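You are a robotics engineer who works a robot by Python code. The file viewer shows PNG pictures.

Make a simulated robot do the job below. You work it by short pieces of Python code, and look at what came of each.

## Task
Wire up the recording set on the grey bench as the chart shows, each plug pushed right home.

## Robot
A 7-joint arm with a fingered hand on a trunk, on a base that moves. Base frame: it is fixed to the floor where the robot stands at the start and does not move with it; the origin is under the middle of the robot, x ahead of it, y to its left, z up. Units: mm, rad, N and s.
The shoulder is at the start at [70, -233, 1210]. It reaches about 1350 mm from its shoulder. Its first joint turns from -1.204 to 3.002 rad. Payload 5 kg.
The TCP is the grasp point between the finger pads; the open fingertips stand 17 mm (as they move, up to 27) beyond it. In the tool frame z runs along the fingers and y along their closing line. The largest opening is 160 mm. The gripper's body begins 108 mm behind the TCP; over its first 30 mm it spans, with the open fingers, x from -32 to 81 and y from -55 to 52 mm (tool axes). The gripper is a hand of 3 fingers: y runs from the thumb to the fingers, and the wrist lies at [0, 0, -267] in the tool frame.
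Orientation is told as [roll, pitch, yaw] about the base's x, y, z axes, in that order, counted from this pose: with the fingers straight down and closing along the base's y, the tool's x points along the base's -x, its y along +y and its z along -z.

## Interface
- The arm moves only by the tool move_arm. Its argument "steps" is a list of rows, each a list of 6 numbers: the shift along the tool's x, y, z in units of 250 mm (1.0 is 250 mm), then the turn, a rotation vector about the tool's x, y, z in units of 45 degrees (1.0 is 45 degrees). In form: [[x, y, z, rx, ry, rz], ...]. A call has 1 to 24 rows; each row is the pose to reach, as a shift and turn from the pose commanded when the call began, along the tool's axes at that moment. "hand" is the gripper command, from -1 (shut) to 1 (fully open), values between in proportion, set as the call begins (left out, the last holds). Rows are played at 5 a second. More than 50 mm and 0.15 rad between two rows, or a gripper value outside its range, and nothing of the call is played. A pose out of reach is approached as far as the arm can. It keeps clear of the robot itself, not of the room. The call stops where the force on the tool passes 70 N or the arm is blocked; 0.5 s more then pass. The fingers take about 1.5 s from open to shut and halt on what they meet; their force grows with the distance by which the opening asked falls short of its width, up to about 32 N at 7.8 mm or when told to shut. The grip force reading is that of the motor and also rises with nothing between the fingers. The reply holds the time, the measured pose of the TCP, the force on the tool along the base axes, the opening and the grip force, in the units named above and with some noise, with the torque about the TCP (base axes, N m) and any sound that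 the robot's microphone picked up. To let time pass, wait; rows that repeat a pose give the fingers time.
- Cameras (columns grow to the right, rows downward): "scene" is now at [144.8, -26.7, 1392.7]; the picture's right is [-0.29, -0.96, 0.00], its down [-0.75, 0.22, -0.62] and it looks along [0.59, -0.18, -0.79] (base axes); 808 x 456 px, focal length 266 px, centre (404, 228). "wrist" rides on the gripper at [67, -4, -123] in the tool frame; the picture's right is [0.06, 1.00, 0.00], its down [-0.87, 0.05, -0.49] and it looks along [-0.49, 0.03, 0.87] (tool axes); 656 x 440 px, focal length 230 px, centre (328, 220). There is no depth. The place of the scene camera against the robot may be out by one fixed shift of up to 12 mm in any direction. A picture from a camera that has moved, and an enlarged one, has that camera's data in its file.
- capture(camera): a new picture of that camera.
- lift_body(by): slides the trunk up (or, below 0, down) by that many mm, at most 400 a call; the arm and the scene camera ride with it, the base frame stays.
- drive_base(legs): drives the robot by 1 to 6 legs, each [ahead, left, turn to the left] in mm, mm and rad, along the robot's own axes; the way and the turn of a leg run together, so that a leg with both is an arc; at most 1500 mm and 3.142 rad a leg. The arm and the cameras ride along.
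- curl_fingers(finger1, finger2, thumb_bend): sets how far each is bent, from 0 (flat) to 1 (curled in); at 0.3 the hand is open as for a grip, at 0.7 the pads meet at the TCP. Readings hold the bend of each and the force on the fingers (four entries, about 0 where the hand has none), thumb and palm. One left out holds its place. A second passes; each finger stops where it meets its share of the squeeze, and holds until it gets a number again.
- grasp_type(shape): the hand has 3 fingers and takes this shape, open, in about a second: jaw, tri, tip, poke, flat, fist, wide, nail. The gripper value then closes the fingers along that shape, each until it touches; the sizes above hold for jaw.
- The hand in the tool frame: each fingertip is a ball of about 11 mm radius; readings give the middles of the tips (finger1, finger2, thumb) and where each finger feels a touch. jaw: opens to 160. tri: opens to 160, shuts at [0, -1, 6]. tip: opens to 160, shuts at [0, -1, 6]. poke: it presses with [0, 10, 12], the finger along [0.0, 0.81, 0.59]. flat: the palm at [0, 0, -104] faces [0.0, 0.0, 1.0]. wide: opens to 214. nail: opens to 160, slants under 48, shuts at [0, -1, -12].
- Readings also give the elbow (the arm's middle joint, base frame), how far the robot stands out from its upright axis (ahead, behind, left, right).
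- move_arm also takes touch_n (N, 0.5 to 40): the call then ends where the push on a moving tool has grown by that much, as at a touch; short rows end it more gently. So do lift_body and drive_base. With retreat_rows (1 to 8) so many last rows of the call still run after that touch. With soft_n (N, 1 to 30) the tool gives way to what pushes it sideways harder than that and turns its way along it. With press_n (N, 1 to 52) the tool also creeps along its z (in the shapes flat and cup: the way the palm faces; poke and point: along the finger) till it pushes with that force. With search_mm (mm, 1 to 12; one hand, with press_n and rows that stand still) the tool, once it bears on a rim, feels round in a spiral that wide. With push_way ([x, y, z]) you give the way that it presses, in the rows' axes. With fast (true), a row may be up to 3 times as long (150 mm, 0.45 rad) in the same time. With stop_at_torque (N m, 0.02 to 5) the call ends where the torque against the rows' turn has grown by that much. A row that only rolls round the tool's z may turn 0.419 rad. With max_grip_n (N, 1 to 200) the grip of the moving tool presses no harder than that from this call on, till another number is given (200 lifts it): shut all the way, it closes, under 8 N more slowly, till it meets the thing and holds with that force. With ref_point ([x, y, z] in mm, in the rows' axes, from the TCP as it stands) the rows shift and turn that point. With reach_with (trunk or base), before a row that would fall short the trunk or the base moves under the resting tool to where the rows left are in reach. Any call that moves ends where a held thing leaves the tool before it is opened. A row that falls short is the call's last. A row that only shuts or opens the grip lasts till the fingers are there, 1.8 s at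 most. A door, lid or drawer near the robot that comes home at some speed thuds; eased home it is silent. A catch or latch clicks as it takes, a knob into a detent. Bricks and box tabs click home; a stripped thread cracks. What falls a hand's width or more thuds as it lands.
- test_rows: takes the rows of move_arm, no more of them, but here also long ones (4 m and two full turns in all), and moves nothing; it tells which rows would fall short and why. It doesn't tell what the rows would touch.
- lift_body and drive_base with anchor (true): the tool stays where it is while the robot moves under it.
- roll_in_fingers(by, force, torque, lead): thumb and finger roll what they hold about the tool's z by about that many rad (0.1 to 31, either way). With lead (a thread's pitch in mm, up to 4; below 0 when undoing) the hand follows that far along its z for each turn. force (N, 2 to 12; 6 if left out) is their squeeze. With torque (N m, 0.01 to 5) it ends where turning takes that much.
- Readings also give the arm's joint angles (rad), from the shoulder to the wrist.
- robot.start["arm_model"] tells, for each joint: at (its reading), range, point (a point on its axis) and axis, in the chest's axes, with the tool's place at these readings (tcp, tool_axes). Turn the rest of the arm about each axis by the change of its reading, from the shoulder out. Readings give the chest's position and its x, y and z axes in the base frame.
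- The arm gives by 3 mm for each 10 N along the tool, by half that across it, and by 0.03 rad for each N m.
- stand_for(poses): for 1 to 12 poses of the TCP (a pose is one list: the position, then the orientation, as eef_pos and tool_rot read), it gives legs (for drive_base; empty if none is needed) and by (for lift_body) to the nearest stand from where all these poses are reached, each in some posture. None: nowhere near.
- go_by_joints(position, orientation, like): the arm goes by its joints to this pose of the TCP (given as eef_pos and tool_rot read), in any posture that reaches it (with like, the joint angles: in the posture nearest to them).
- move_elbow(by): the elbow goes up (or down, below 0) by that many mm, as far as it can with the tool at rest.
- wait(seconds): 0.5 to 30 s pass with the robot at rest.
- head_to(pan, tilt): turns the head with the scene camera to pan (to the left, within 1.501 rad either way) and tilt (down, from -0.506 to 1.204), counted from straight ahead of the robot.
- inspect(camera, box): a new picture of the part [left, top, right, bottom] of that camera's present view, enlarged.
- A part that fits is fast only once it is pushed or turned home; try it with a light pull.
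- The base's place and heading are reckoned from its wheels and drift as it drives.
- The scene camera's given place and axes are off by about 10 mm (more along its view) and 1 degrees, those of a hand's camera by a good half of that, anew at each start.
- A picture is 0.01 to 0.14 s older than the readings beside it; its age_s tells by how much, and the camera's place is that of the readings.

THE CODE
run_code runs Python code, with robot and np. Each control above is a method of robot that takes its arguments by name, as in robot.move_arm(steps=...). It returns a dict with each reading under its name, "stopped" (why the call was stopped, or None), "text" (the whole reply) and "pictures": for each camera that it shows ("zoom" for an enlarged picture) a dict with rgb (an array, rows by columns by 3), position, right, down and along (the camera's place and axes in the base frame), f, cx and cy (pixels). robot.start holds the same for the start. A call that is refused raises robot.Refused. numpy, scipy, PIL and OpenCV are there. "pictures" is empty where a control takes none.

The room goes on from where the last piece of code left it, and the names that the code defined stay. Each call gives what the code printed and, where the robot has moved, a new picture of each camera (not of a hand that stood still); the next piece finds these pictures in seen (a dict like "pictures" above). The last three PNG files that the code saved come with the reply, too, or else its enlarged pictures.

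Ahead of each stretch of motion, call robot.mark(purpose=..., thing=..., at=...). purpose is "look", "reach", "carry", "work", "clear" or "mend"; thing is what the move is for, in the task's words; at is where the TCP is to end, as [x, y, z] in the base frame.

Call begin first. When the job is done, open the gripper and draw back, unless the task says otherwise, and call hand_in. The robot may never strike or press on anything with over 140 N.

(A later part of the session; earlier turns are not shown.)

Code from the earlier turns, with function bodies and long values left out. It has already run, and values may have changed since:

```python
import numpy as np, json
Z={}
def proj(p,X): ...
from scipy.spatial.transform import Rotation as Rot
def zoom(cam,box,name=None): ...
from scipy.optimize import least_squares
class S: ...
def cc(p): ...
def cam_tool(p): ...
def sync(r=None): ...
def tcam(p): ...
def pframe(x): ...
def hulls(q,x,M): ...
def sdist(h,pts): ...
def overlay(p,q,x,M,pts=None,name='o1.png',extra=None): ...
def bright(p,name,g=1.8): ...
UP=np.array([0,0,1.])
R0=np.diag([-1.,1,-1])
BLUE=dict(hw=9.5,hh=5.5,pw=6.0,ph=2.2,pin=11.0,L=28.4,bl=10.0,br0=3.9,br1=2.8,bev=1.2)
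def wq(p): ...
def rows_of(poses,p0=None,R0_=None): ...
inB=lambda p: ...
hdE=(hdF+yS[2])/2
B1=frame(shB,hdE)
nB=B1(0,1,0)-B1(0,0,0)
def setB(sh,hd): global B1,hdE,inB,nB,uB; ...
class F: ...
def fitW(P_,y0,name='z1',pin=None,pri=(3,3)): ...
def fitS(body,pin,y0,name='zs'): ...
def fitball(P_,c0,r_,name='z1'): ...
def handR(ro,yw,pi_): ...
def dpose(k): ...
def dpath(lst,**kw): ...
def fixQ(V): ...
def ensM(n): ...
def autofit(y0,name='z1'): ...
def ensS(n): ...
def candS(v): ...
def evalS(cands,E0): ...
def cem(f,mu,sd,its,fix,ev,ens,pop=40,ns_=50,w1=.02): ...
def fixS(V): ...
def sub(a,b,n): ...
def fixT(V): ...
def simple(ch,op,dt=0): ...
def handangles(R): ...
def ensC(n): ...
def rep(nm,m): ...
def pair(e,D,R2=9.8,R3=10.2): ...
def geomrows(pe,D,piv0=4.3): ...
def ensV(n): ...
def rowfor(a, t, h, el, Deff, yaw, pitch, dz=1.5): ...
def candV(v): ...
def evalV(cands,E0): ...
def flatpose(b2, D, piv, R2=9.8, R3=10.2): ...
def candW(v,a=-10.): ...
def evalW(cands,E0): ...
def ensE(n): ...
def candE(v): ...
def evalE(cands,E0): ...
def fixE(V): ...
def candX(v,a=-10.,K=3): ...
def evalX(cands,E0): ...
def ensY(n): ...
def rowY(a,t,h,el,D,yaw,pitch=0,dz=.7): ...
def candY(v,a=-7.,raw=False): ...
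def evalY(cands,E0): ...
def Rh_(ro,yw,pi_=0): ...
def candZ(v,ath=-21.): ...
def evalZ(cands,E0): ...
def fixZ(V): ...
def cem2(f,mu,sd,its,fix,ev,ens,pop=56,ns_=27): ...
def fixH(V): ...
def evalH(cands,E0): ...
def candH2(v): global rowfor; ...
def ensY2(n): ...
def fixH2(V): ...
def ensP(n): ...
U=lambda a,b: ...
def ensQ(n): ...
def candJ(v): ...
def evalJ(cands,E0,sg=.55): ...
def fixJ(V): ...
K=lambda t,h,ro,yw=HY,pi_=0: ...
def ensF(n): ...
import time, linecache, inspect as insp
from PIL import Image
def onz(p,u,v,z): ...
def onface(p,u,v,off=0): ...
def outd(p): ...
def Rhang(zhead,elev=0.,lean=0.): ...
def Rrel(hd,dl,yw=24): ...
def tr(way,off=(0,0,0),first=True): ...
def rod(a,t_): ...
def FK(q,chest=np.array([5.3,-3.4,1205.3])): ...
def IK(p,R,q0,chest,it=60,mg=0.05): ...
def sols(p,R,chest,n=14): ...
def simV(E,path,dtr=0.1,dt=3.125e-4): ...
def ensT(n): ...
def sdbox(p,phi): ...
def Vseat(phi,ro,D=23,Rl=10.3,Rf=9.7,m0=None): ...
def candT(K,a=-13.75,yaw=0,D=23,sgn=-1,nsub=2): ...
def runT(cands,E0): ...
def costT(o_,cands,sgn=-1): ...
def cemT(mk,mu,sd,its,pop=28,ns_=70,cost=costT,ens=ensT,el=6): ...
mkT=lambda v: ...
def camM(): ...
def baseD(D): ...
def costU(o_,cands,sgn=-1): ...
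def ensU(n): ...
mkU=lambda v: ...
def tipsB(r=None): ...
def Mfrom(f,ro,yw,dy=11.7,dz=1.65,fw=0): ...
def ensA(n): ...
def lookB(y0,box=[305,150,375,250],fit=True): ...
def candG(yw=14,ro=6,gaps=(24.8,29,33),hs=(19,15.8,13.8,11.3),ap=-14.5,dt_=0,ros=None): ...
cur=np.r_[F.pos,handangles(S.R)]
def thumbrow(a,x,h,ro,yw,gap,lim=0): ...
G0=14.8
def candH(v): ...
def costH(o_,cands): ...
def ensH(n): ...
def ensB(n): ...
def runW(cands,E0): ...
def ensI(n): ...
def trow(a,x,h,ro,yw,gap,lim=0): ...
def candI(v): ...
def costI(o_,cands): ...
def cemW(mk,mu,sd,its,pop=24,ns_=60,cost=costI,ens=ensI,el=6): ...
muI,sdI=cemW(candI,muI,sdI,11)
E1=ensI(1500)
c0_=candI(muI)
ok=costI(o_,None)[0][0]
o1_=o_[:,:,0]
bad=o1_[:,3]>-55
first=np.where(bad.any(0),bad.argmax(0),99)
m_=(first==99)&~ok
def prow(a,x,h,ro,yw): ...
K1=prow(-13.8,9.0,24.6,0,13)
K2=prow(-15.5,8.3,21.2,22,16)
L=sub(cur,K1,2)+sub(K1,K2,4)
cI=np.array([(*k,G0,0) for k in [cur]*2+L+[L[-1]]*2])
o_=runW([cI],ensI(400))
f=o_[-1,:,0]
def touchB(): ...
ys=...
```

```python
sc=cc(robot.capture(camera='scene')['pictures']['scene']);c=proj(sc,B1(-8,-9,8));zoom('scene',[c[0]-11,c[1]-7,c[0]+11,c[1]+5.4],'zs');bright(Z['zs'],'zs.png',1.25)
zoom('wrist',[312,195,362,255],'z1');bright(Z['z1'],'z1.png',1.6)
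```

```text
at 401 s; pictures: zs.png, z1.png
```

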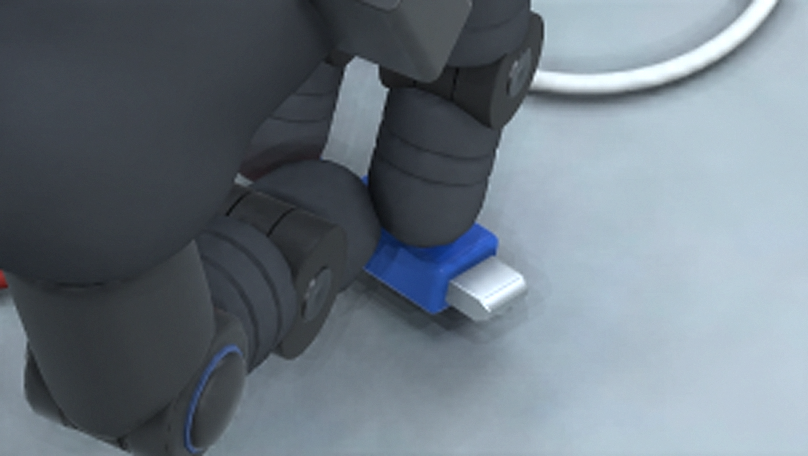

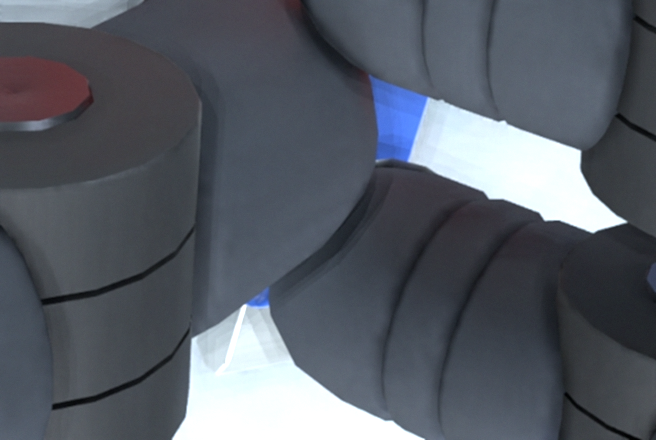

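```python
def fitJ(ptsS,ptsW,y0,sb=.6):
    """y: a,t,dhd,phi,lift,pitch, scene offset (a,t)"""
    pS,pW=Z['zs'],Z['z1'];qS=wq(pS);cp,cR=cam_tool(pW);qW=tcam(pW)
    def X(y,cp_,cR_,off=(0,0)):
        ph=np.radians(y[3]);h=7.15*abs(np.cos(ph))+4.3*abs(np.sin(ph))+1.2+y[4];hd=np.radians(hdE+y[2]);pi_=np.radians(y[5])
        u=np.array([np.cos(hd)*np.cos(pi_),np.sin(hd)*np.cos(pi_),np.sin(pi_)]);sh=B1(y[0]+off[0],-y[1]-off[1],h)+13.75*u;ut=cR_.T@u
        x=np.r_[cR_.T@(sh-cp_),np.arctan2(-ut[1],-ut[0]),np.arcsin(ut[2]),0.];_,_,n,w=pframe(x);nb=np.array([np.sin(hd),-np.cos(hd),0]);d=cR_.T@(UP*np.cos(ph)-nb*np.sin(ph));x[5]=np.arctan2(d@w,d@n);return x
    def f(y):
        hs=hulls(qS,X(y,np.zeros(3),R0,y[6:8]),BLUE);hw_=hulls(qW,X(y,cp+UP*.7,cR),BLUE)
        return np.concatenate([sdist(hs[k],np.array(v,float))/1.3 for k,v in ptsS.items()]+[sdist(hw_[k],np.array(v,float))/2 for k,v in ptsW.items()]+[[y[4]/.6,y[5]/2,y[6]/sb,y[7]/sb]])
    y0=np.r_[y0,0,0,0,0.];s=least_squares(lambda d:f(y0+d-100),np.full(8,100.),diff_step=5e-4,loss='soft_l1');y=y0+s.x-100
    overlay(pS,qS,X(y,np.zeros(3),R0,y[6:8]),BLUE,ptsS,name='o2.png');overlay(pW,qW,X(y,cp+UP*.7,cR),BLUE,ptsW)
    print('mid a,t',y[:2].round(1),'dhd',y[2].round(1),'PHI',y[3].round(1),'lift,pitch',y[4:6].round(1),'scene off',y[6:].round(1),'cost',round(s.cost,1));return y
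pS_=dict(body=[(365,267),(395,288),(428,311),(440,313),(498,243),(492,233),(478,223),(365,176)],pin=[(451,305),(470,317),(484,321),(497,315),(526,292),(524,280),(518,272),(500,259)])
pW_=dict(body=[(428,98),(419,130),(409,161),(248,304),(266,305)],pin=[(224,370),(208,368),(196,345),(262,365)])
yj=fitJ(pS_,pW_,[-6,10.5,6,-75],sb=1.2)
```

```text
mid a,t [-4.4 10. ] dhd -0.5 PHI -74.5 lift,pitch [0.6 8.9] scene off [-3.2  0.5] cost 11.5
at 401 s; pictures: o2.png, o1.png
```

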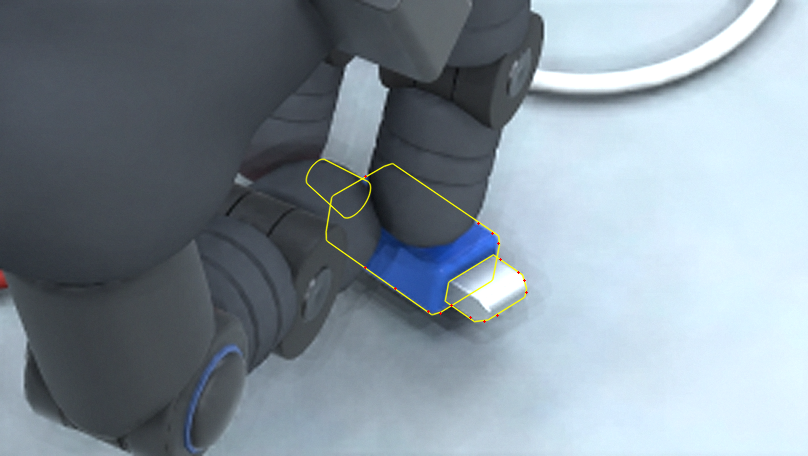

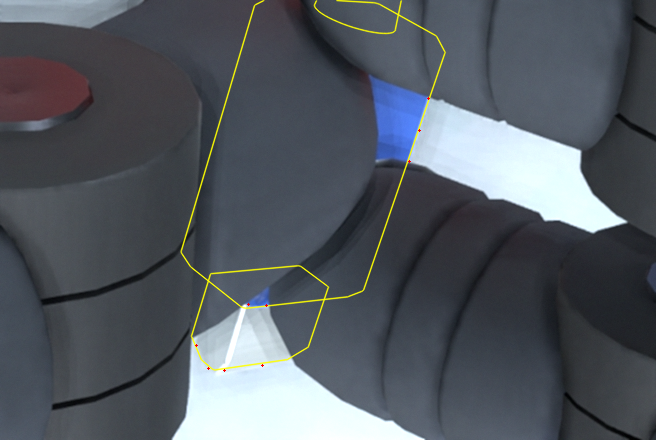

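```python
srcJ=insp.getsource(fitJ).replace("+1.2+y[4];","+1.2+y[4]+12.5*abs(np.sin(np.radians(y[5])));").replace("y[5]/2,","y[5]/12,").replace("y0=np.r_[y0,0,0,0,0.]","y0=np.r_[y0,0,6,0,0.]");exec(srcJ)
yj=fitJ(pS_,pW_,[-5,10,2,-75],sb=.9)
def gaps(y):
    ph=np.radians(y[3]);hd=np.radians(y[2]);pi_=np.radians(y[5]);h=7.15*abs(np.cos(ph))+4.3*abs(np.sin(ph))+1.2+y[4]+12.5*abs(np.sin(pi_))
    Rp=(Rot.from_euler('ZYX',[hd,-pi_,-ph])).as_matrix();c_=np.array([y[0],y[1],h]);Rh=handR(*np.radians(handangles(S.cR)[:,None]))[:,:,0]
    def sd(p):
        l=Rp.T@(p-c_);return round(float(np.linalg.norm(np.maximum(abs(l)-[12.55,4.3,7.15],0))-1.2),1),l.round(1)
    for nm,p,nv in zip(('f1','f2','th'),tipsB(),((0,-3.5,-12.2),(0,-3.5,-12.2),(0,0,-13.2))):
        print(nm,'ball gap',round(sd(p)[0]-10.3,1),sd(p)[1],'nail',[sd(p+Rh@(np.array(nv)+[x_,0,0])) for x_ in (-6.6,6.6)])
gaps(yj)
```

```text
mid a,t [-6.   8.6] dhd -0.6 PHI -72.9 lift,pitch [0.3 9.5] scene off [-0.7  0.8] cost 6.3
f1 ball gap 6.0 [-24.5  15.8  12.9] nail [(18.3, array([-31.9,   4.1,   9.6])), (5.5, array([-19.2,   4.4,   6. ]))]
f2 ball gap 0.9 [ 4.6 16.7  4.2] nail [(-0.6, array([-2.9,  4.9,  0.9])), (-0.2, array([ 9.8,  5.3, -2.7]))]
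th ball gap 2.8 [-6.6  8.5 20.8] nail [(6.4, array([-15. ,  -1.7,  14.3])), (2.4, array([-2.3, -1.4, 10.8]))]
at 401 s; pictures: o2.png, o1.png
```

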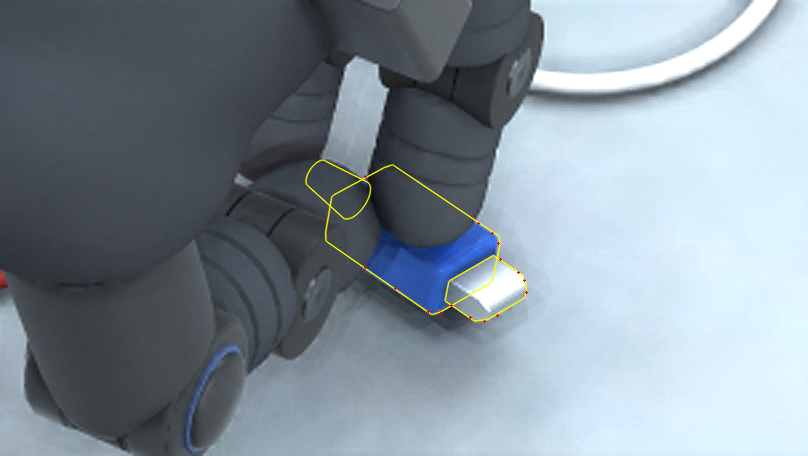

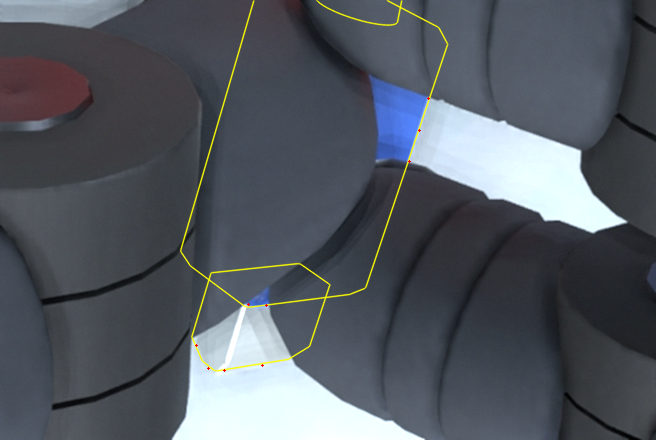

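```python
hd2=hdE-0.6;u2=np.array([np.cos(np.radians(hd2)),np.sin(np.radians(hd2)),0]);setB(B1(-6.0,-7.3,0)+13.75*u2,hd2)
def inP(v): return inB(S.cp+S.cR@np.array(v,float))*[1,-1,1]+[0,0,.9]
def setref(v):
    sync();F.ref=np.array(v,float);F.pos=inP(v);return np.r_[F.pos,handangles(S.R)]
def nails(ft=None):
    ft=np.array(ft or S.last['fingertips'],float);inw=lambda y:2.3+.28*max(0,11.5-y)
    return dict(f1r=ft[0]+[6.6,-inw(ft[0,1]),11.9],f1f=ft[0]+[-6.6,-inw(ft[0,1]),11.9],f2r=ft[1]+[6.6,-inw(ft[1,1]),11.9],f2f=ft[1]+[-6.6,-inw(ft[1,1]),11.9],thr=ft[2]+[7,-2+.3*max(0,14+ft[2,1]),12.9],thf=ft[2]+[-7,-2+.3*max(0,14+ft[2,1]),12.9],f1=ft[0],f2=ft[1],th=ft[2])
def where(k,ft=None,keys=('f1f','f2r','f2f','thf','f1','f2','th')):
    Rh=handR(*np.radians(np.array(k[3:6],float)[:,None]))[:,:,0]@np.diag([-1,1,-1]);N_=nails(ft);return ' '.join('%s%s'%(n_,(np.array(k[:3])+Rh@(N_[n_]-F.ref)).round(1)) for n_ in keys)
cur=setref(nails()['f2r']);print(cur.round(1));print(where(cur))
L=[(cur[0]+.3,cur[1]-.2,14.2,16,14,1),(cur[0]+1.6,-.3,13.5,10,11,2.5),(cur[0]+4.5,-.6,13.2,6,9,3.5),(-9.3,-.7,13.1,5,8,4),(-6.8,-.7,13.1,5,8,4)]
for k in L: print(where(k))
```

```text
[-17.5   1.8  14.5  22.1  16.6   0.2]
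f1f[-33.7  -3.3  12.9] f2r[-17.5   1.8  14.5] f2f[-4.8  5.3 15.9] thf[-16.   -9.5  11.6] f1[-41.   -6.3  24.5] f2[-12.1   2.2  27.5] th[-22.7 -16.1  22.9]
f1f[-33.7  -3.   13.5] f2r[-17.2   1.6  14.2] f2f[-4.4  4.7 14.9] thf[-16.2 -10.   12.5] f1[-40.7  -4.4  25.6] f2[-11.4   3.2  26.9] th[-22.8 -15.   24.6]
f1f[-32.6  -4.2  13.9] f2r[-15.9  -0.3  13.5] f2f[-2.9  2.3 13.4] thf[-15.5 -12.   13. ] f1[-39.2  -3.9  26.3] f2[-9.6  2.4 25.8] th[-21.8 -15.4  25.8]
f1f[-29.8  -3.9  14.2] f2r[-13.   -0.6  13.2] f2f[ 0.   1.5 12.6] thf[-13.  -12.4  13.6] f1[-36.1  -2.5  26.7] f2[-6.3  2.8 25.1] th[-19.1 -14.6  26.7]
f1f[-26.1  -3.7  14.3] f2r[-9.3 -0.7 13.1] f2f[ 3.7  1.2 12.3] thf[ -9.5 -12.4  13.7] f1[-32.3  -2.   26.9] f2[-2.4  2.8 24.9] th[-15.5 -14.3  26.9]
f1f[-23.6  -3.7  14.3] f2r[-6.8 -0.7 13.1] f2f[ 6.2  1.2 12.3] thf[ -7.  -12.4  13.7] f1[-29.8  -2.   26.9] f2[ 0.1  2.8 24.9] th[-13.  -14.3  26.9]
at 401 s; pictures: none, as the robot has not moved
```

```python
robot.mark(purpose='reach',thing=S.thing,at=[float(v) for v in dpose(L[-1])[0]])
r=dpath(L)
def lookC(c_=(-10,0),box=[305,165,375,255]):
    sync();zoom('wrist',box,'z1');bright(Z['z1'],'z1.png',1.7)
    sc=cc(robot.capture(camera='scene')['pictures']['scene']);c=proj(sc,B1(c_[0],-c_[1],5));zoom('scene',[c[0]-16,c[1]-11,c[0]+16,c[1]+7],'zs');bright(Z['zs'],'zs.png',1.25)
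    print('ref',inP(F.ref).round(1),'cmd',F.pos.round(1),handangles(S.cR).round(1));print({k:inP(v).round(1).tolist() for k,v in nails().items()});touchB()
lookC()
```

```text
None [0.1, 0.1, 0.0, 0.1, 0.1, 0.0] None tips [[15.5, 6.8, 4.3], [-14.8, 7.2, 4.6], [0.7, -7.7, 2.1]] w 5.8 F [-0.6, -0.4, 0.0] meas-cmd [-0.6 -0.   0.5]
ref [-8.2 -0.6 12.9] cmd [-6.8 -0.7 13.1] [5.  8.  3.9]
{'f1r': [-38.0, -5.5, 14.8], 'f1f': [-25.0, -3.6, 14.1], 'f2r': [-8.2, -0.6, 12.9], 'f2f': [4.8, 1.3, 12.2], 'thr': [-22.2, -14.3, 14.3], 'thf': [-8.4, -12.3, 13.5], 'f1': [-31.2, -1.9, 26.6], 'f2': [-1.4, 2.9, 24.7], 'th': [-14.4, -14.2, 26.7]}
at 402 s; pictures: scene, wrist, z1.png, zs.png
```

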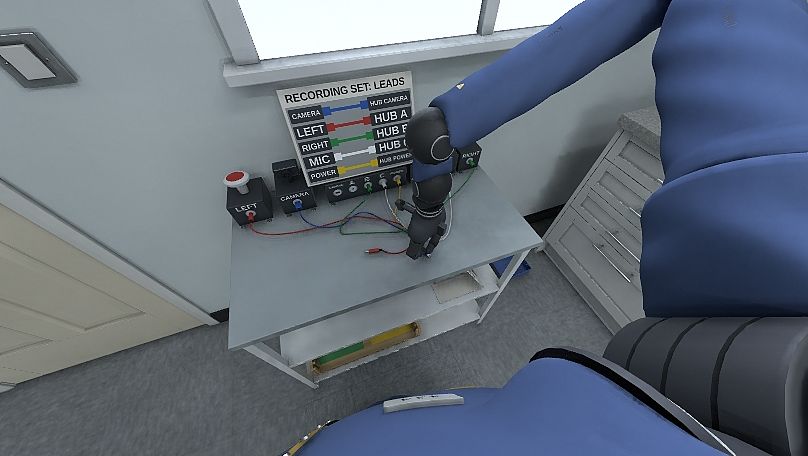

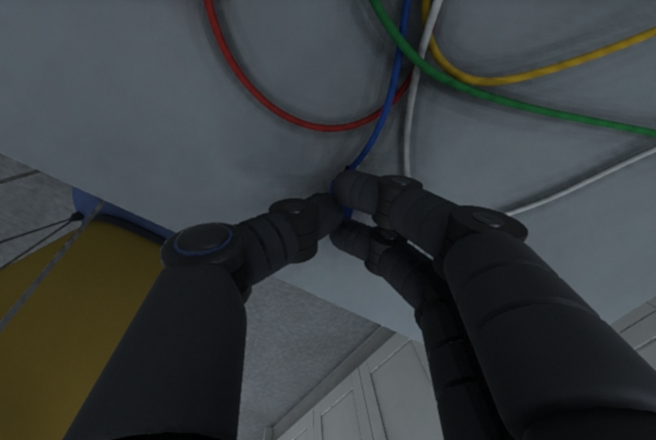

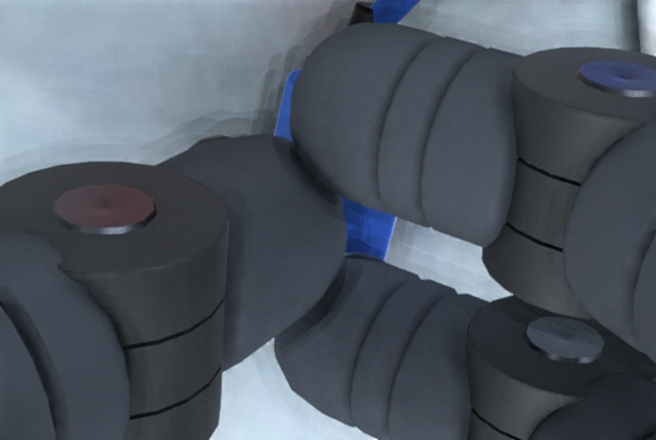

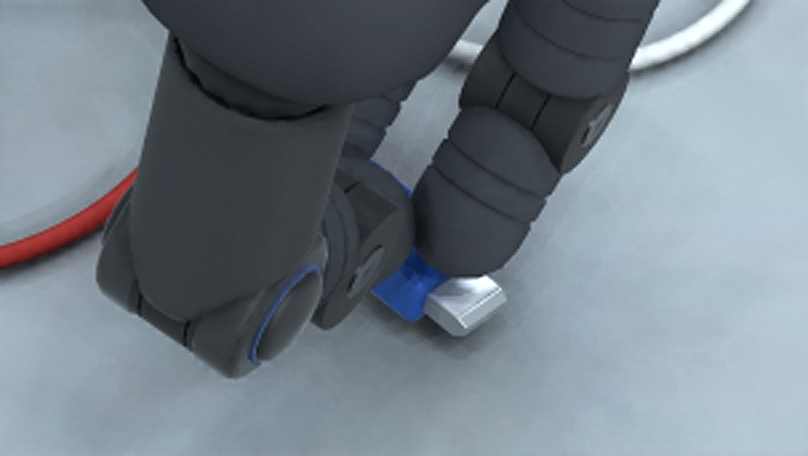

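```python
srcJ=srcJ.replace("y0=np.r_[y0,0,6,0,0.]","y0=np.r_[y0,0,2,0,0.]");exec(srcJ)
pS_=dict(body=[(374,291),(390,306),(405,319),(416,321),(374,161),(392,176),(411,193)],pin=[(426,314),(443,327),(458,336),(470,331),(506,301),(504,292),(490,277)])
pW_=dict(body=[(299,70),(291,72),(284,98),(275,135),(395,218),(391,240),(385,261)],boot=[(352,20),(357,4),(366,2)])
yj=fitJ(pS_,pW_,[-14,0,0,-82],sb=.9)
```

```text
mid a,t [-15.1  -0.3] dhd -0.4 PHI -77.0 lift,pitch [-0.3  1.5] scene off [1.9 0.5] cost 6.7
at 402 s; pictures: o2.png, o1.png
```

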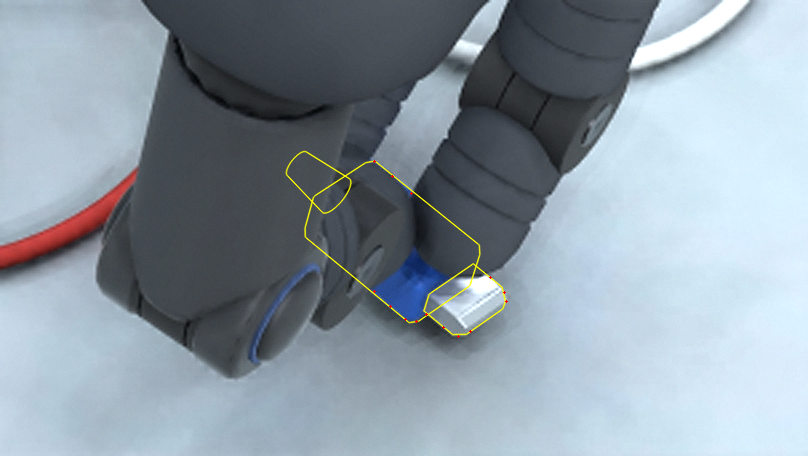

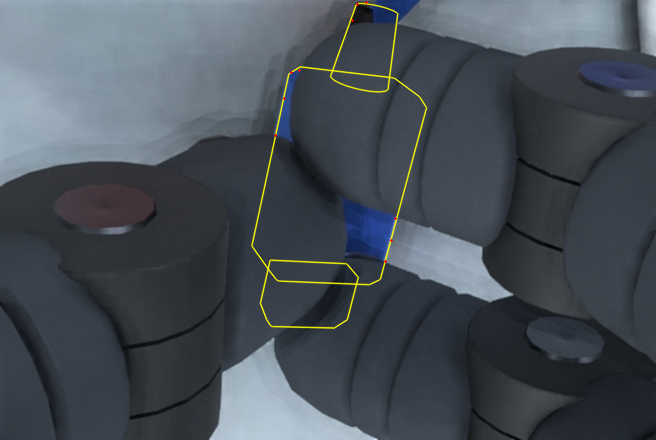

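```python
hd2=hdE-0.4;u2=np.array([np.cos(np.radians(hd2)),np.sin(np.radians(hd2)),0]);setB(B1(-15.0,1.4,0)+13.75*u2,hd2)
cur=setref(nails()['f1f']);print(cur.round(1))
L=[(cur[0]+.2,cur[1],12.2,4.5,8.4,1),(cur[0]+.4,cur[1],10.4,3.7,8.4,-2.5),(cur[0]+.5,cur[1],8.8,3,8.4,-6.5)]
for k in L: print(where(k))
robot.mark(purpose='work',thing=S.thing,at=[float(v) for v in dpose(L[-1])[0]])
r=dpath(L);lookC()
```

```text
[-23.7  -2.2  14.1   5.    8.4   4. ]
f1f[-23.5  -2.2  12.2] f2r[-6.7  0.8 11.8] f2f[ 6.4  2.7 11.8] thf[ -6.9 -10.9  12.5] f1[-30.4  -0.6  24.4] f2[-0.5  4.3 23.9] th[-13.6 -12.8  25.4]
f1f[-23.3  -2.2  10.4] f2r[-6.5  0.7 11. ] f2f[ 6.6  2.6 11.7] thf[ -6.8 -11.   11.7] f1[-30.9  -0.5  22.1] f2[-1.   4.3 23.5] th[-14.2 -12.8  24.2]
f1f[-23.2  -2.2   8.8] f2r[-6.5  0.7 10.6] f2f[ 6.5  2.5 12.2] thf[ -6.8 -11.1  11.3] f1[-31.6  -0.4  20. ] f2[-1.8  4.2 23.4] th[-15.2 -12.8  23.2]
None [5.6, 0.1, 0.1, 0.1, 0.0, 0.0] [[12.1, 2.1, 12.9], None, None] tips [[14.3, 5.4, 3.7], [-14.8, 7.2, 4.6], [0.7, -7.7, 2.1]] w 5.3 F [1.6, -0.6, 4.5] meas-cmd [-2.   0.5  0.5]
ref [-23.   -1.9  10. ] cmd [-23.2  -2.2   8.8] [ 2.9  8.1 -6.6]
{'f1r': [-34.6, -5.4, 9.0], 'f1f': [-21.6, -3.6, 10.6], 'f2r': [-6.2, 0.9, 11.8], 'f2f': [6.8, 2.6, 13.4], 'thr': [-20.4, -12.7, 10.8], 'thf': [-6.6, -10.9, 12.5], 'f1': [-30.0, -1.3, 21.8], 'f2': [-1.6, 4.4, 24.6], 'th': [-15.0, -12.5, 24.4]}
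  touch f1 [-26.4  -3.7  11.9]
at 403 s; pictures: scene, wrist, z1.png, zs.png
```

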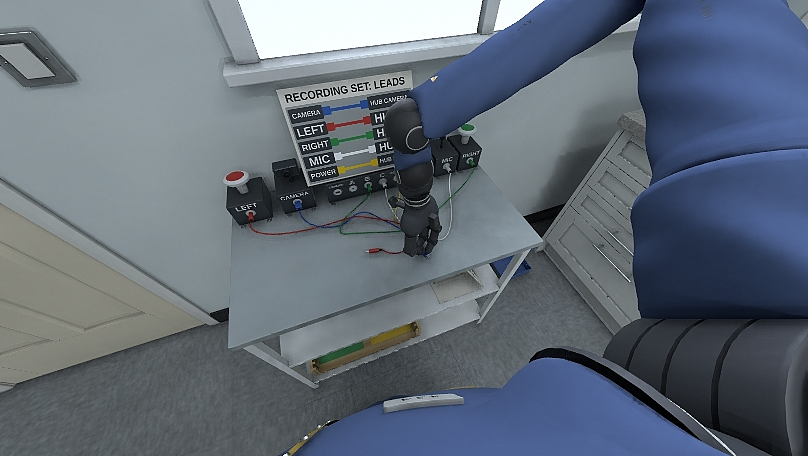

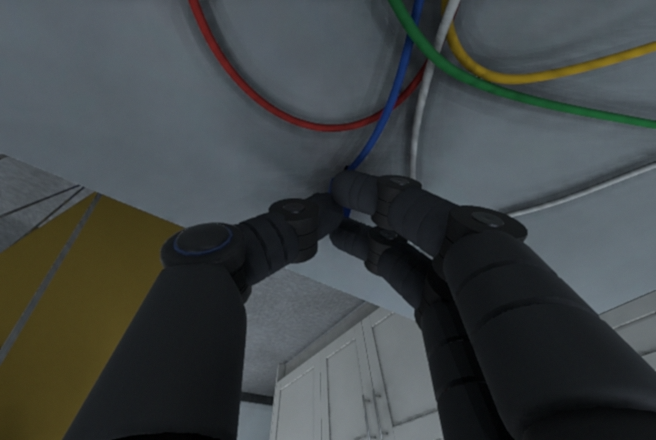

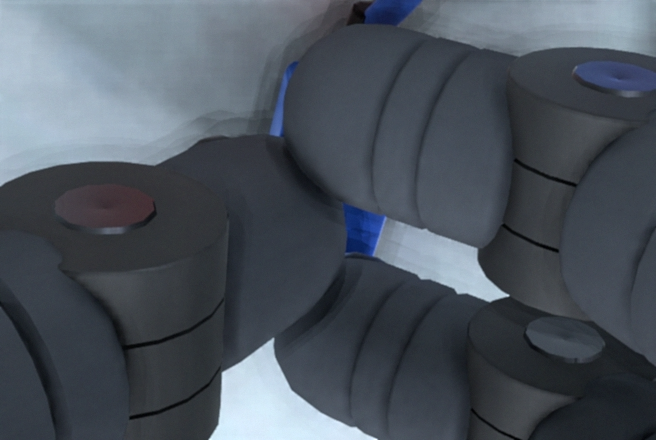

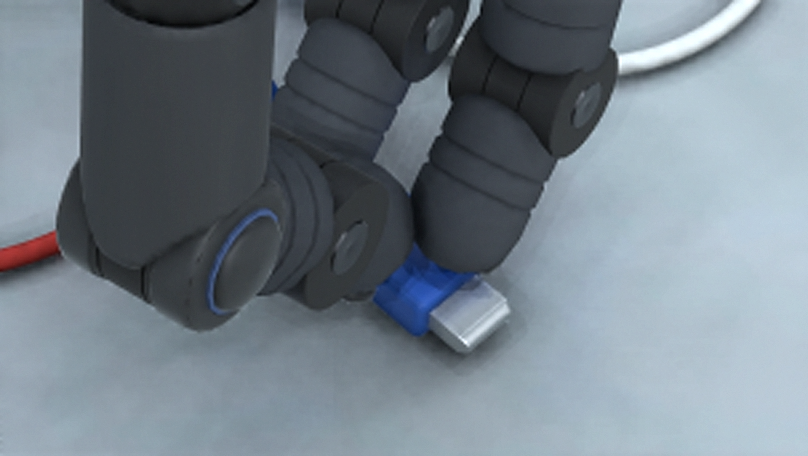

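```python
PIN=np.array([11.5,1.9,15.6]);cur=setref(PIN);print(cur.round(1))
L=[(cur[0]+.1,cur[1],cur[2]+.2,2,14.5,-8),(cur[0]+.2,cur[1],cur[2]+.3,1,21,-9)]
for k in L: print(where(k,keys=('f1f','f2r','f2f','thr','thf')))
robot.mark(purpose='reach',thing=S.thing,at=[float(v) for v in dpose(L[-1])[0]])
r=dpath(L)
if r['finger forces'][0]>2.5:
    r=robot.curl_fingers(finger2=0.662,thumb_bend=0.655);S.last=r;print(r['fingertips'],r['bend'],r['finger forces'],r.get('touch'))
lookC()
```

```text
[-25.4  -3.6  10.2   3.    8.4  -6.5]
f1f[-21.6  -3.2  10.9] f2r[-6.8  3.  12.5] f2f[ 5.9  6.2 14.4] thr[-19.4 -12.1  11.2] thf[-5.9 -8.7 13.3]
f1f[-21.6  -2.7  11.1] f2r[-7.6  5.1 12.8] f2f[ 4.6  9.7 15. ] thr[-18.4 -11.4  11.5] thf[-5.4 -6.5 13.8]
None [1.8, 0.0, 0.0, 0.1, 0.0, 0.0] [[10.5, 2.4, 11.0], None, None] tips [[14.5, 8.6, 3.3], [-14.8, 7.2, 4.6], [0.8, -6.7, 2.2]] w 5.9 F [-0.1, 1.0, 1.2] meas-cmd [-1.7  1.4  0.7]
ref [-24.   -3.1  10. ] cmd [-25.2  -3.6  10.5] [ 0.9 20.9 -9.4]
{'f1r': [-34.2, -3.1, 8.8], 'f1f': [-22.1, 1.5, 11.0], 'f2r': [-6.4, 5.5, 12.4], 'f2f': [5.8, 10.1, 14.6], 'thr': [-17.7, -9.7, 10.9], 'thf': [-4.8, -4.8, 13.3], 'f1': [-31.1, 1.2, 21.7], 'f2': [-3.4, 10.2, 25.3], 'th': [-13.1, -8.4, 24.8]}
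  touch f1 [-24.   -2.6  13.8]
at 405 s; pictures: scene, wrist, z1.png, zs.png
```

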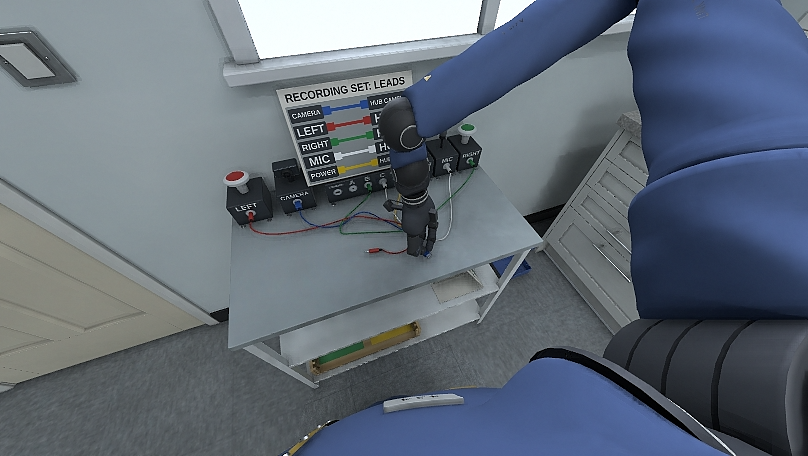

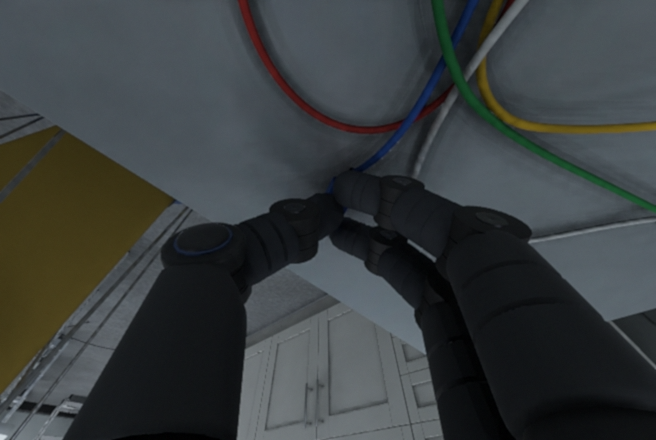

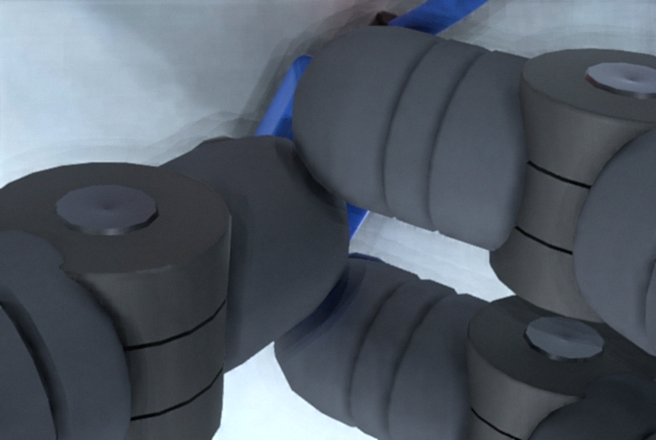

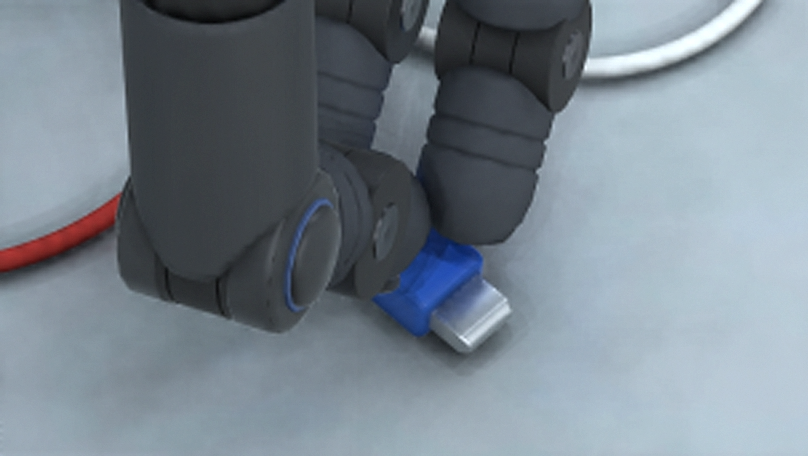

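```python
r=robot.curl_fingers(finger2=0.655,thumb_bend=0.655);S.last=r;print(r['fingertips'],r['bend'],r['finger forces'],r.get('touch'),r['wrist_force'])
lookC(box=[300,165,380,265])
```

```text
[[15.8, 12.3, 3.4], [-15.1, 20.2, 6.1], [-0.1, -21.8, 5.5]] [0.7, 0.65, 0.65] [4.6, 0.0, 0.0, 0.1, 0.0, 0.0] [[10.6, 9.2, 14.3], None, None] [0.0, -1.6, 4.9]
ref [-24.8  -3.    9.5] cmd [-25.2  -3.6  10.5] [ 1.1 20.9 -9.3]
{'f1r': [-37.8, 0.8, 8.1], 'f1f': [-25.6, 5.4, 10.3], 'f2r': [-11.7, 19.1, 10.8], 'f2f': [0.5, 23.7, 13.0], 'thr': [-11.0, -25.2, 7.1], 'thf': [1.9, -20.3, 9.4], 'f1': [-34.3, 4.3, 21.0], 'f2': [-8.2, 22.7, 23.7], 'th': [-7.2, -21.8, 21.0]}
  touch f1 [-26.8   4.1  10.2]
at 406 s; pictures: scene, wrist, z1.png, zs.png
```

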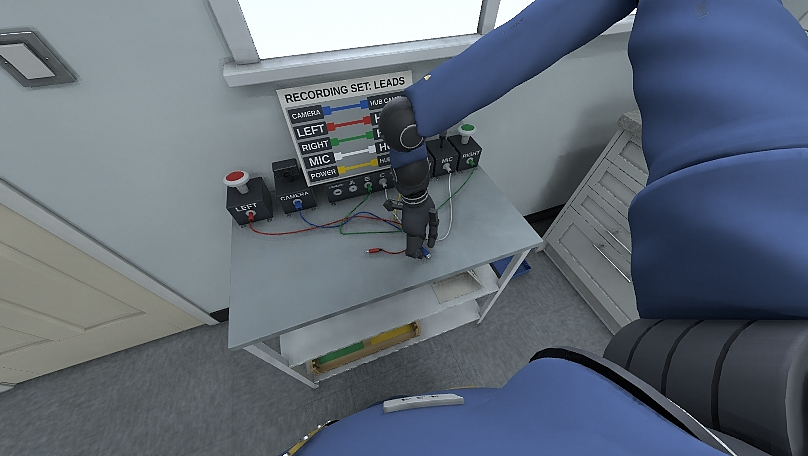

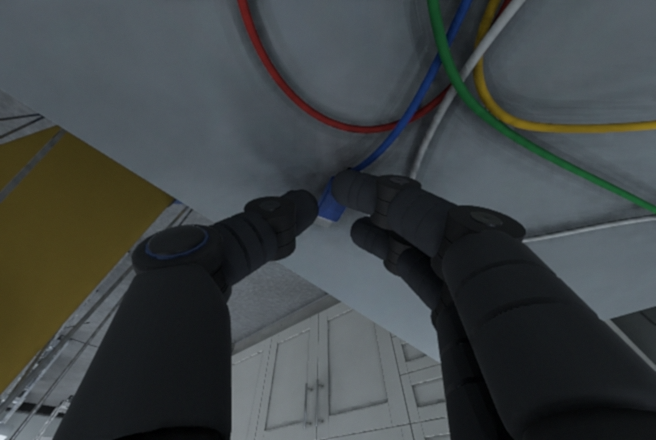

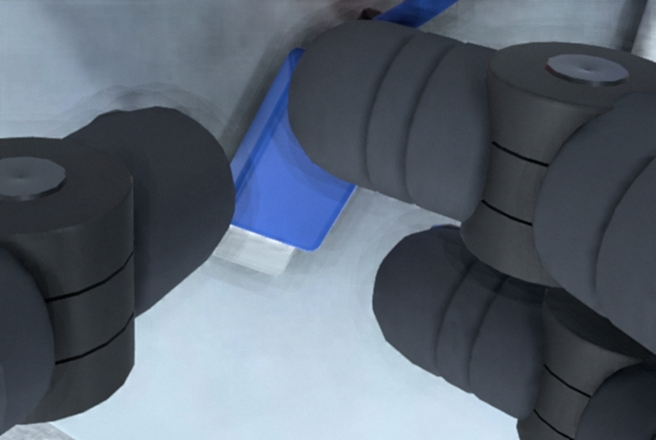

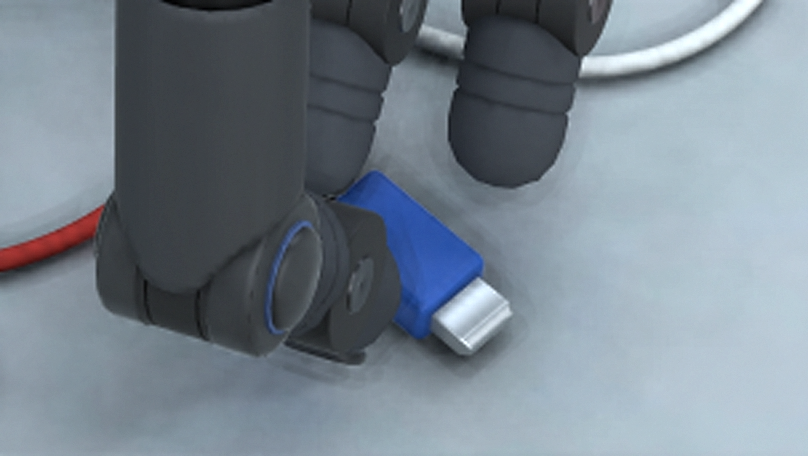

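```python
pS_=dict(body=[(345,196),(358,184),(372,172),(382,175),(430,215),(478,256),(484,268),(395,321),(408,331),(419,338)],pin=[(433,334),(450,346),(464,355),(474,352),(511,315),(510,305),(496,291),(482,279)])
pW_=dict(body=[(304,49),(293,50),(275,85),(252,128),(232,168),(232,225),(270,236),(308,250),(318,246),(335,218),(354,187)],pin=[(218,258),(245,267),(278,275)],boot=[(360,17),(366,9)])
yj=fitJ(pS_,pW_,[-14,0,-1,-90],sb=1.2)
im=Image.open('zs.png').crop((280,130,440,250)).resize((960,720),Image.BICUBIC);im.save('zs2.png')
```

```text
mid a,t [-12.3  -0.4] dhd -0.8 PHI -94.1 lift,pitch [-0.9  1.4] scene off [ 1.1 -0.1] cost 11.3
at 406 s; pictures: o2.png, o1.png, zs2.png
```

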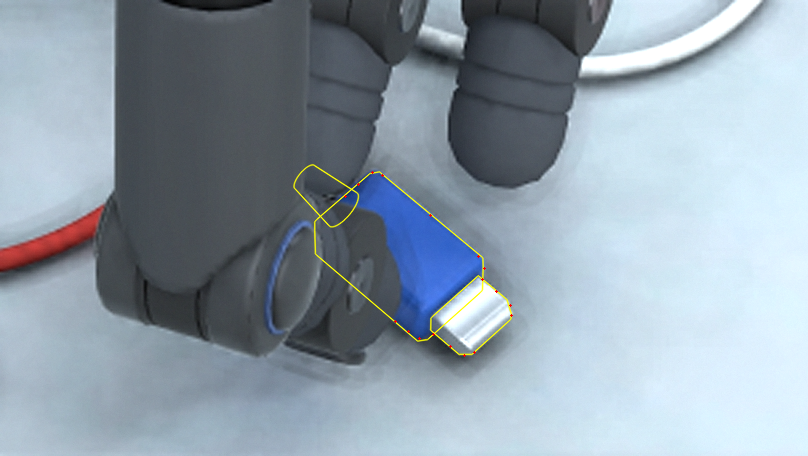

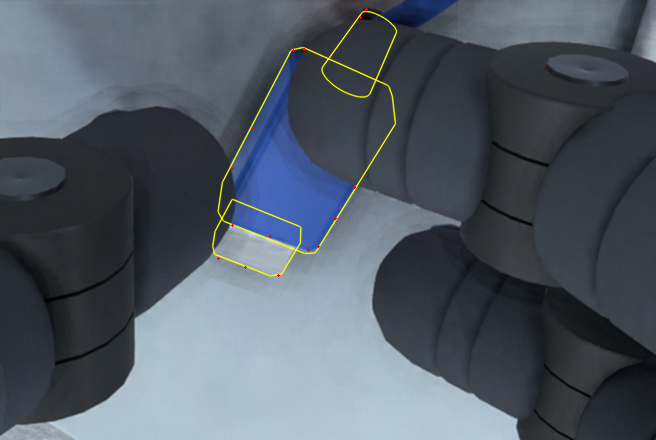

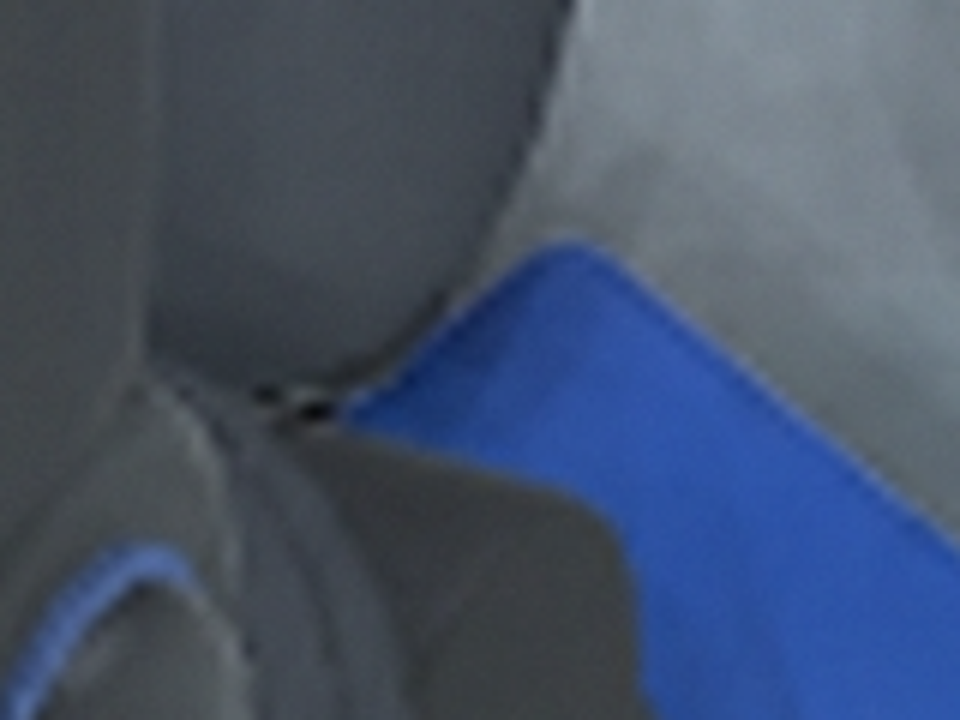

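```python
c1,e1_=fitball([(330,25),(305,47),(291,75),(288,105),(296,140),(315,165)],[15,6.5,3.8],10.3)
c2,e2_=fitball([(405,238),(382,260),(373,295),(378,330),(398,355)],[-15,20,6.3],10.3)
c3,e3_=fitball([(185,114),(215,140),(232,175),(235,205),(226,235),(210,258)],[0,-21.8,5.5],11.2)
print(c1,e1_,c2,e2_,c3,e3_)
hd2=hdE-0.8;u2=np.array([np.cos(np.radians(hd2)),np.sin(np.radians(hd2)),0]);setB(B1(-12.3,.3,0)+13.75*u2,hd2)
FT=[list(c1),list(c2),list(c3)];sync();print({k:inP(v).round(1).tolist() for k,v in nails(FT).items()})
cur=setref(nails(FT)['f1f']);print(cur.round(1))
def angs(Rw): return handangles(Rw)
def rotT(k,deg):
    """the same pose tipped nose-down about the plug's cross axis"""
    Rk=dpose(k)[1];return handangles(Rot.from_rotvec(-nB*np.radians(deg)).as_matrix()@Rk)
for d_ in (0,8,14,18,22): k=(*cur[:3],*rotT(cur,d_));print(d_,np.round(k[3:],1),where(k,FT,keys=('f1r','f2f','thf','f2','th')))
```

```text
[15.   6.   5.1] 0.22 [-15.   20.3   6. ] 0.04 [  0.  -21.3   5.4] 0.18
{'f1r': [-35.5, -6.0, 6.4], 'f1f': [-23.3, -1.3, 8.6], 'f2r': [-13.6, 19.6, 10.8], 'f2f': [-1.5, 24.4, 13.0], 'thr': [-12.5, -24.3, 7.1], 'thf': [0.4, -19.2, 9.5], 'f1': [-32.6, -1.0, 19.3], 'f2': [-10.2, 23.2, 23.7], 'th': [-8.7, -20.9, 21.0]}
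[-23.3  -1.3   8.6   1.   21.8  -9. ]
0 [ 1.  21.8 -9. ] f1r[-35.5  -6.1   6.5] f2f[-1.6 24.4 12.9] thf[  0.4 -19.2   9.4] f2[-10.2  23.3  23.6] th[ -8.6 -20.8  21.1]
8 [ 4.2 21.4 -0.4] f1r[-35.6  -6.1   8.2] f2f[-1.2 24.4  9.8] thf[  0.3 -19.2   6.1] f2[-8.3 23.3 21.6] th[ -7.  -20.8  18.9]
14 [ 6.5 20.9  6. ] f1r[-35.6  -6.1   9.5] f2f[-1.2 24.4  7.5] thf[ -0.1 -19.2   3.7] f2[-7.  23.3 20. ] th[ -6.  -20.8  17.1]
18 [ 8.  20.4 10.3] f1r[-35.5  -6.1  10.3] f2f[-1.3 24.4  5.9] thf[ -0.5 -19.2   2. ] f2[-6.2 23.3 18.8] th[ -5.5 -20.8  15.9]
22 [ 9.4 19.8 14.5] f1r[-35.4  -6.1  11.2] f2f[-1.6 24.4  4.4] thf[ -1.  -19.2   0.5] f2[-5.6 23.3 17.6] th[ -5.  -20.8  14.6]
at 406 s; pictures: none, as the robot has not moved
```

```python
FT[0][2]=3.5;cur=setref(nails(FT)['f1f']);print(cur.round(1))
L=[]
for s_ in (.25,.5,.78,1):
    a_=rotT(cur,20*s_);L.append((cur[0]+.4*s_,cur[1]-.3*s_,cur[2]+.3*s_,a_[0]-3.8*s_,a_[1]+2*s_,a_[2]))
print(where(L[-1],FT,keys=('f1r','f2f','thf','f2','th')))
t_=robot.test_rows(steps=rows_of([dpose(k) for k in L]))['text'];print(t_[:60])
robot.mark(purpose='reach',thing=S.thing,at=[float(v) for v in dpose(L[-1])[0]])
r=dpath(L);lookC(box=[300,165,380,265])
```

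```text
[-23.6  -1.4  10.2   1.   21.8  -9. ]
f1r[-35.1  -6.7  12.9] f2f[-2.5 24.5  3.9] thf[ -0.3 -19.3   2.8] f2[-7.  24.  16.9] th[ -4.8 -20.1  16.9]
every row is in reach
fingertips at the last pose, as now be
None [1.8, 0.0, 0.0, 0.1, 0.0, 0.0] [[9.3, 0.8, 15.0], None, None] tips [[14.9, 3.6, 3.4], [-15.1, 20.2, 6.1], [-0.1, -21.8, 5.5]] w 15.4 F [-0.1, -0.3, 2.8] meas-cmd [-1.5  0.8  0.1]
ref [-24.3  -2.6  10.7] cmd [-23.2  -1.7  10.5] [ 4.9 22.  12. ]
{'f1r': [-35.0, -10.5, 12.8], 'f1f': [-23.0, -5.4, 10.5], 'f2r': [-15.4, 18.4, 6.4], 'f2f': [-3.4, 23.4, 4.0], 'thr': [-13.8, -26.0, 5.4], 'thf': [-1.1, -20.7, 2.9], 'f1': [-28.4, -3.9, 23.7], 'f2': [-7.9, 23.0, 17.1], 'th': [-5.7, -21.6, 17.0]}
  touch f1 [-24.5  -4.2  10.2]
at 408 s; pictures: scene, wrist, z1.png, zs.png
```

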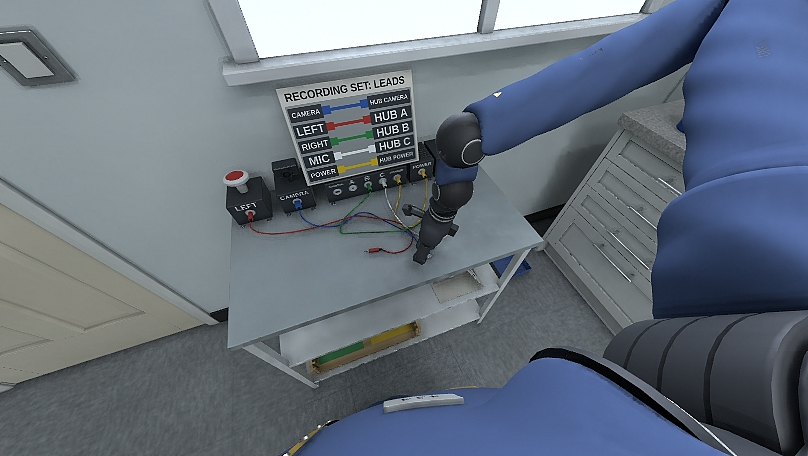

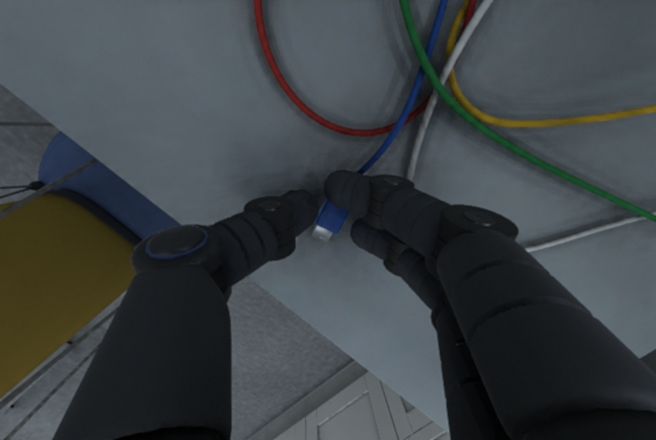

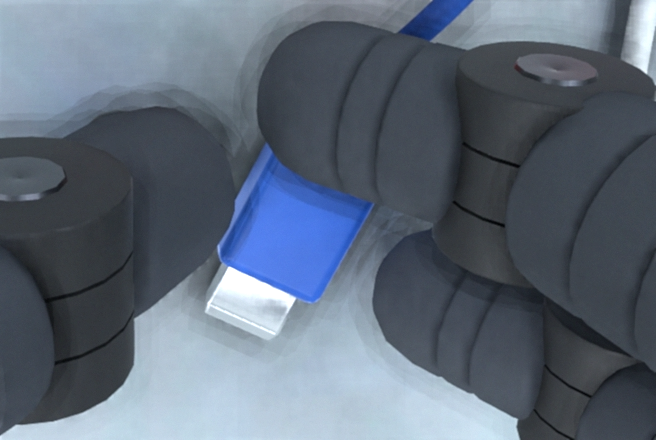

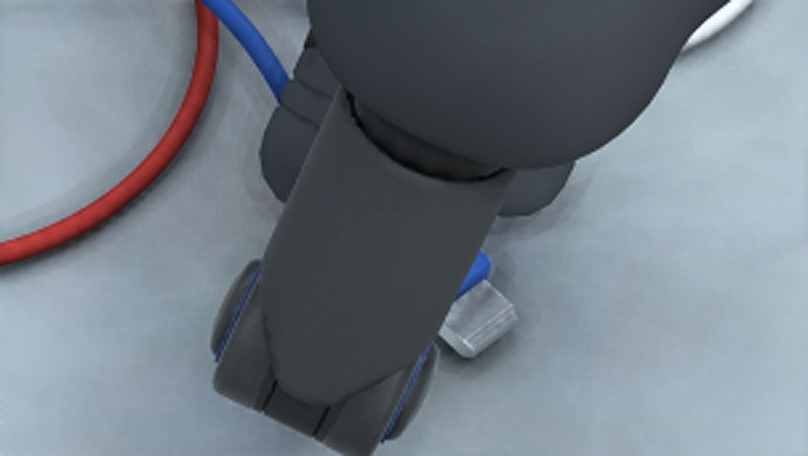

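```python
r=robot.curl_fingers(finger2=0.705,thumb_bend=0.694);S.last=r;print(r['fingertips'],r['bend'],r['finger forces'],r.get('touch'),r['wrist_force'])
lookC(box=[300,165,380,265])
yw,xw=autofit([-13.75,0,0,-90])
```

```text
[[14.5, 7.2, 2.5], [-14.7, 8.5, 6.5], [0.1, -10.0, 2.7]] [0.72, 0.7, 0.7] [0.1, 3.2, 0.1, 0.1, 6.2, 0.0] [None, [-14.4, 3.9, 13.5], [-3.5, -9.9, 14.2]] [0.7, -1.4, 7.8]
ref [-25.2  -1.9  12.3] cmd [-23.2  -1.7  10.5] [ 4.8 21.9 12. ]
{'f1r': [-37.1, -5.3, 15.6], 'f1f': [-25.1, -0.2, 13.3], 'f2r': [-12.0, 7.4, 6.7], 'f2f': [0.0, 12.4, 4.4], 'thr': [-19.2, -13.3, 10.8], 'thf': [-6.5, -8.0, 8.4], 'f1': [-30.1, 0.4, 26.4], 'f2': [-4.8, 12.8, 17.4], 'th': [-10.7, -10.0, 22.3]}
  touch f2 [-4.7  8.4  9.4]
  touch th [-9.6 -8.5  9.5]
wrist: mid a,t [-13.8   0.7] dhd -0.0 PHI -90.0 dh -0.0 pivot t 8.9 cost 0.0
at 409 s; pictures: scene, wrist, z1.png, zs.png, o1.png
```

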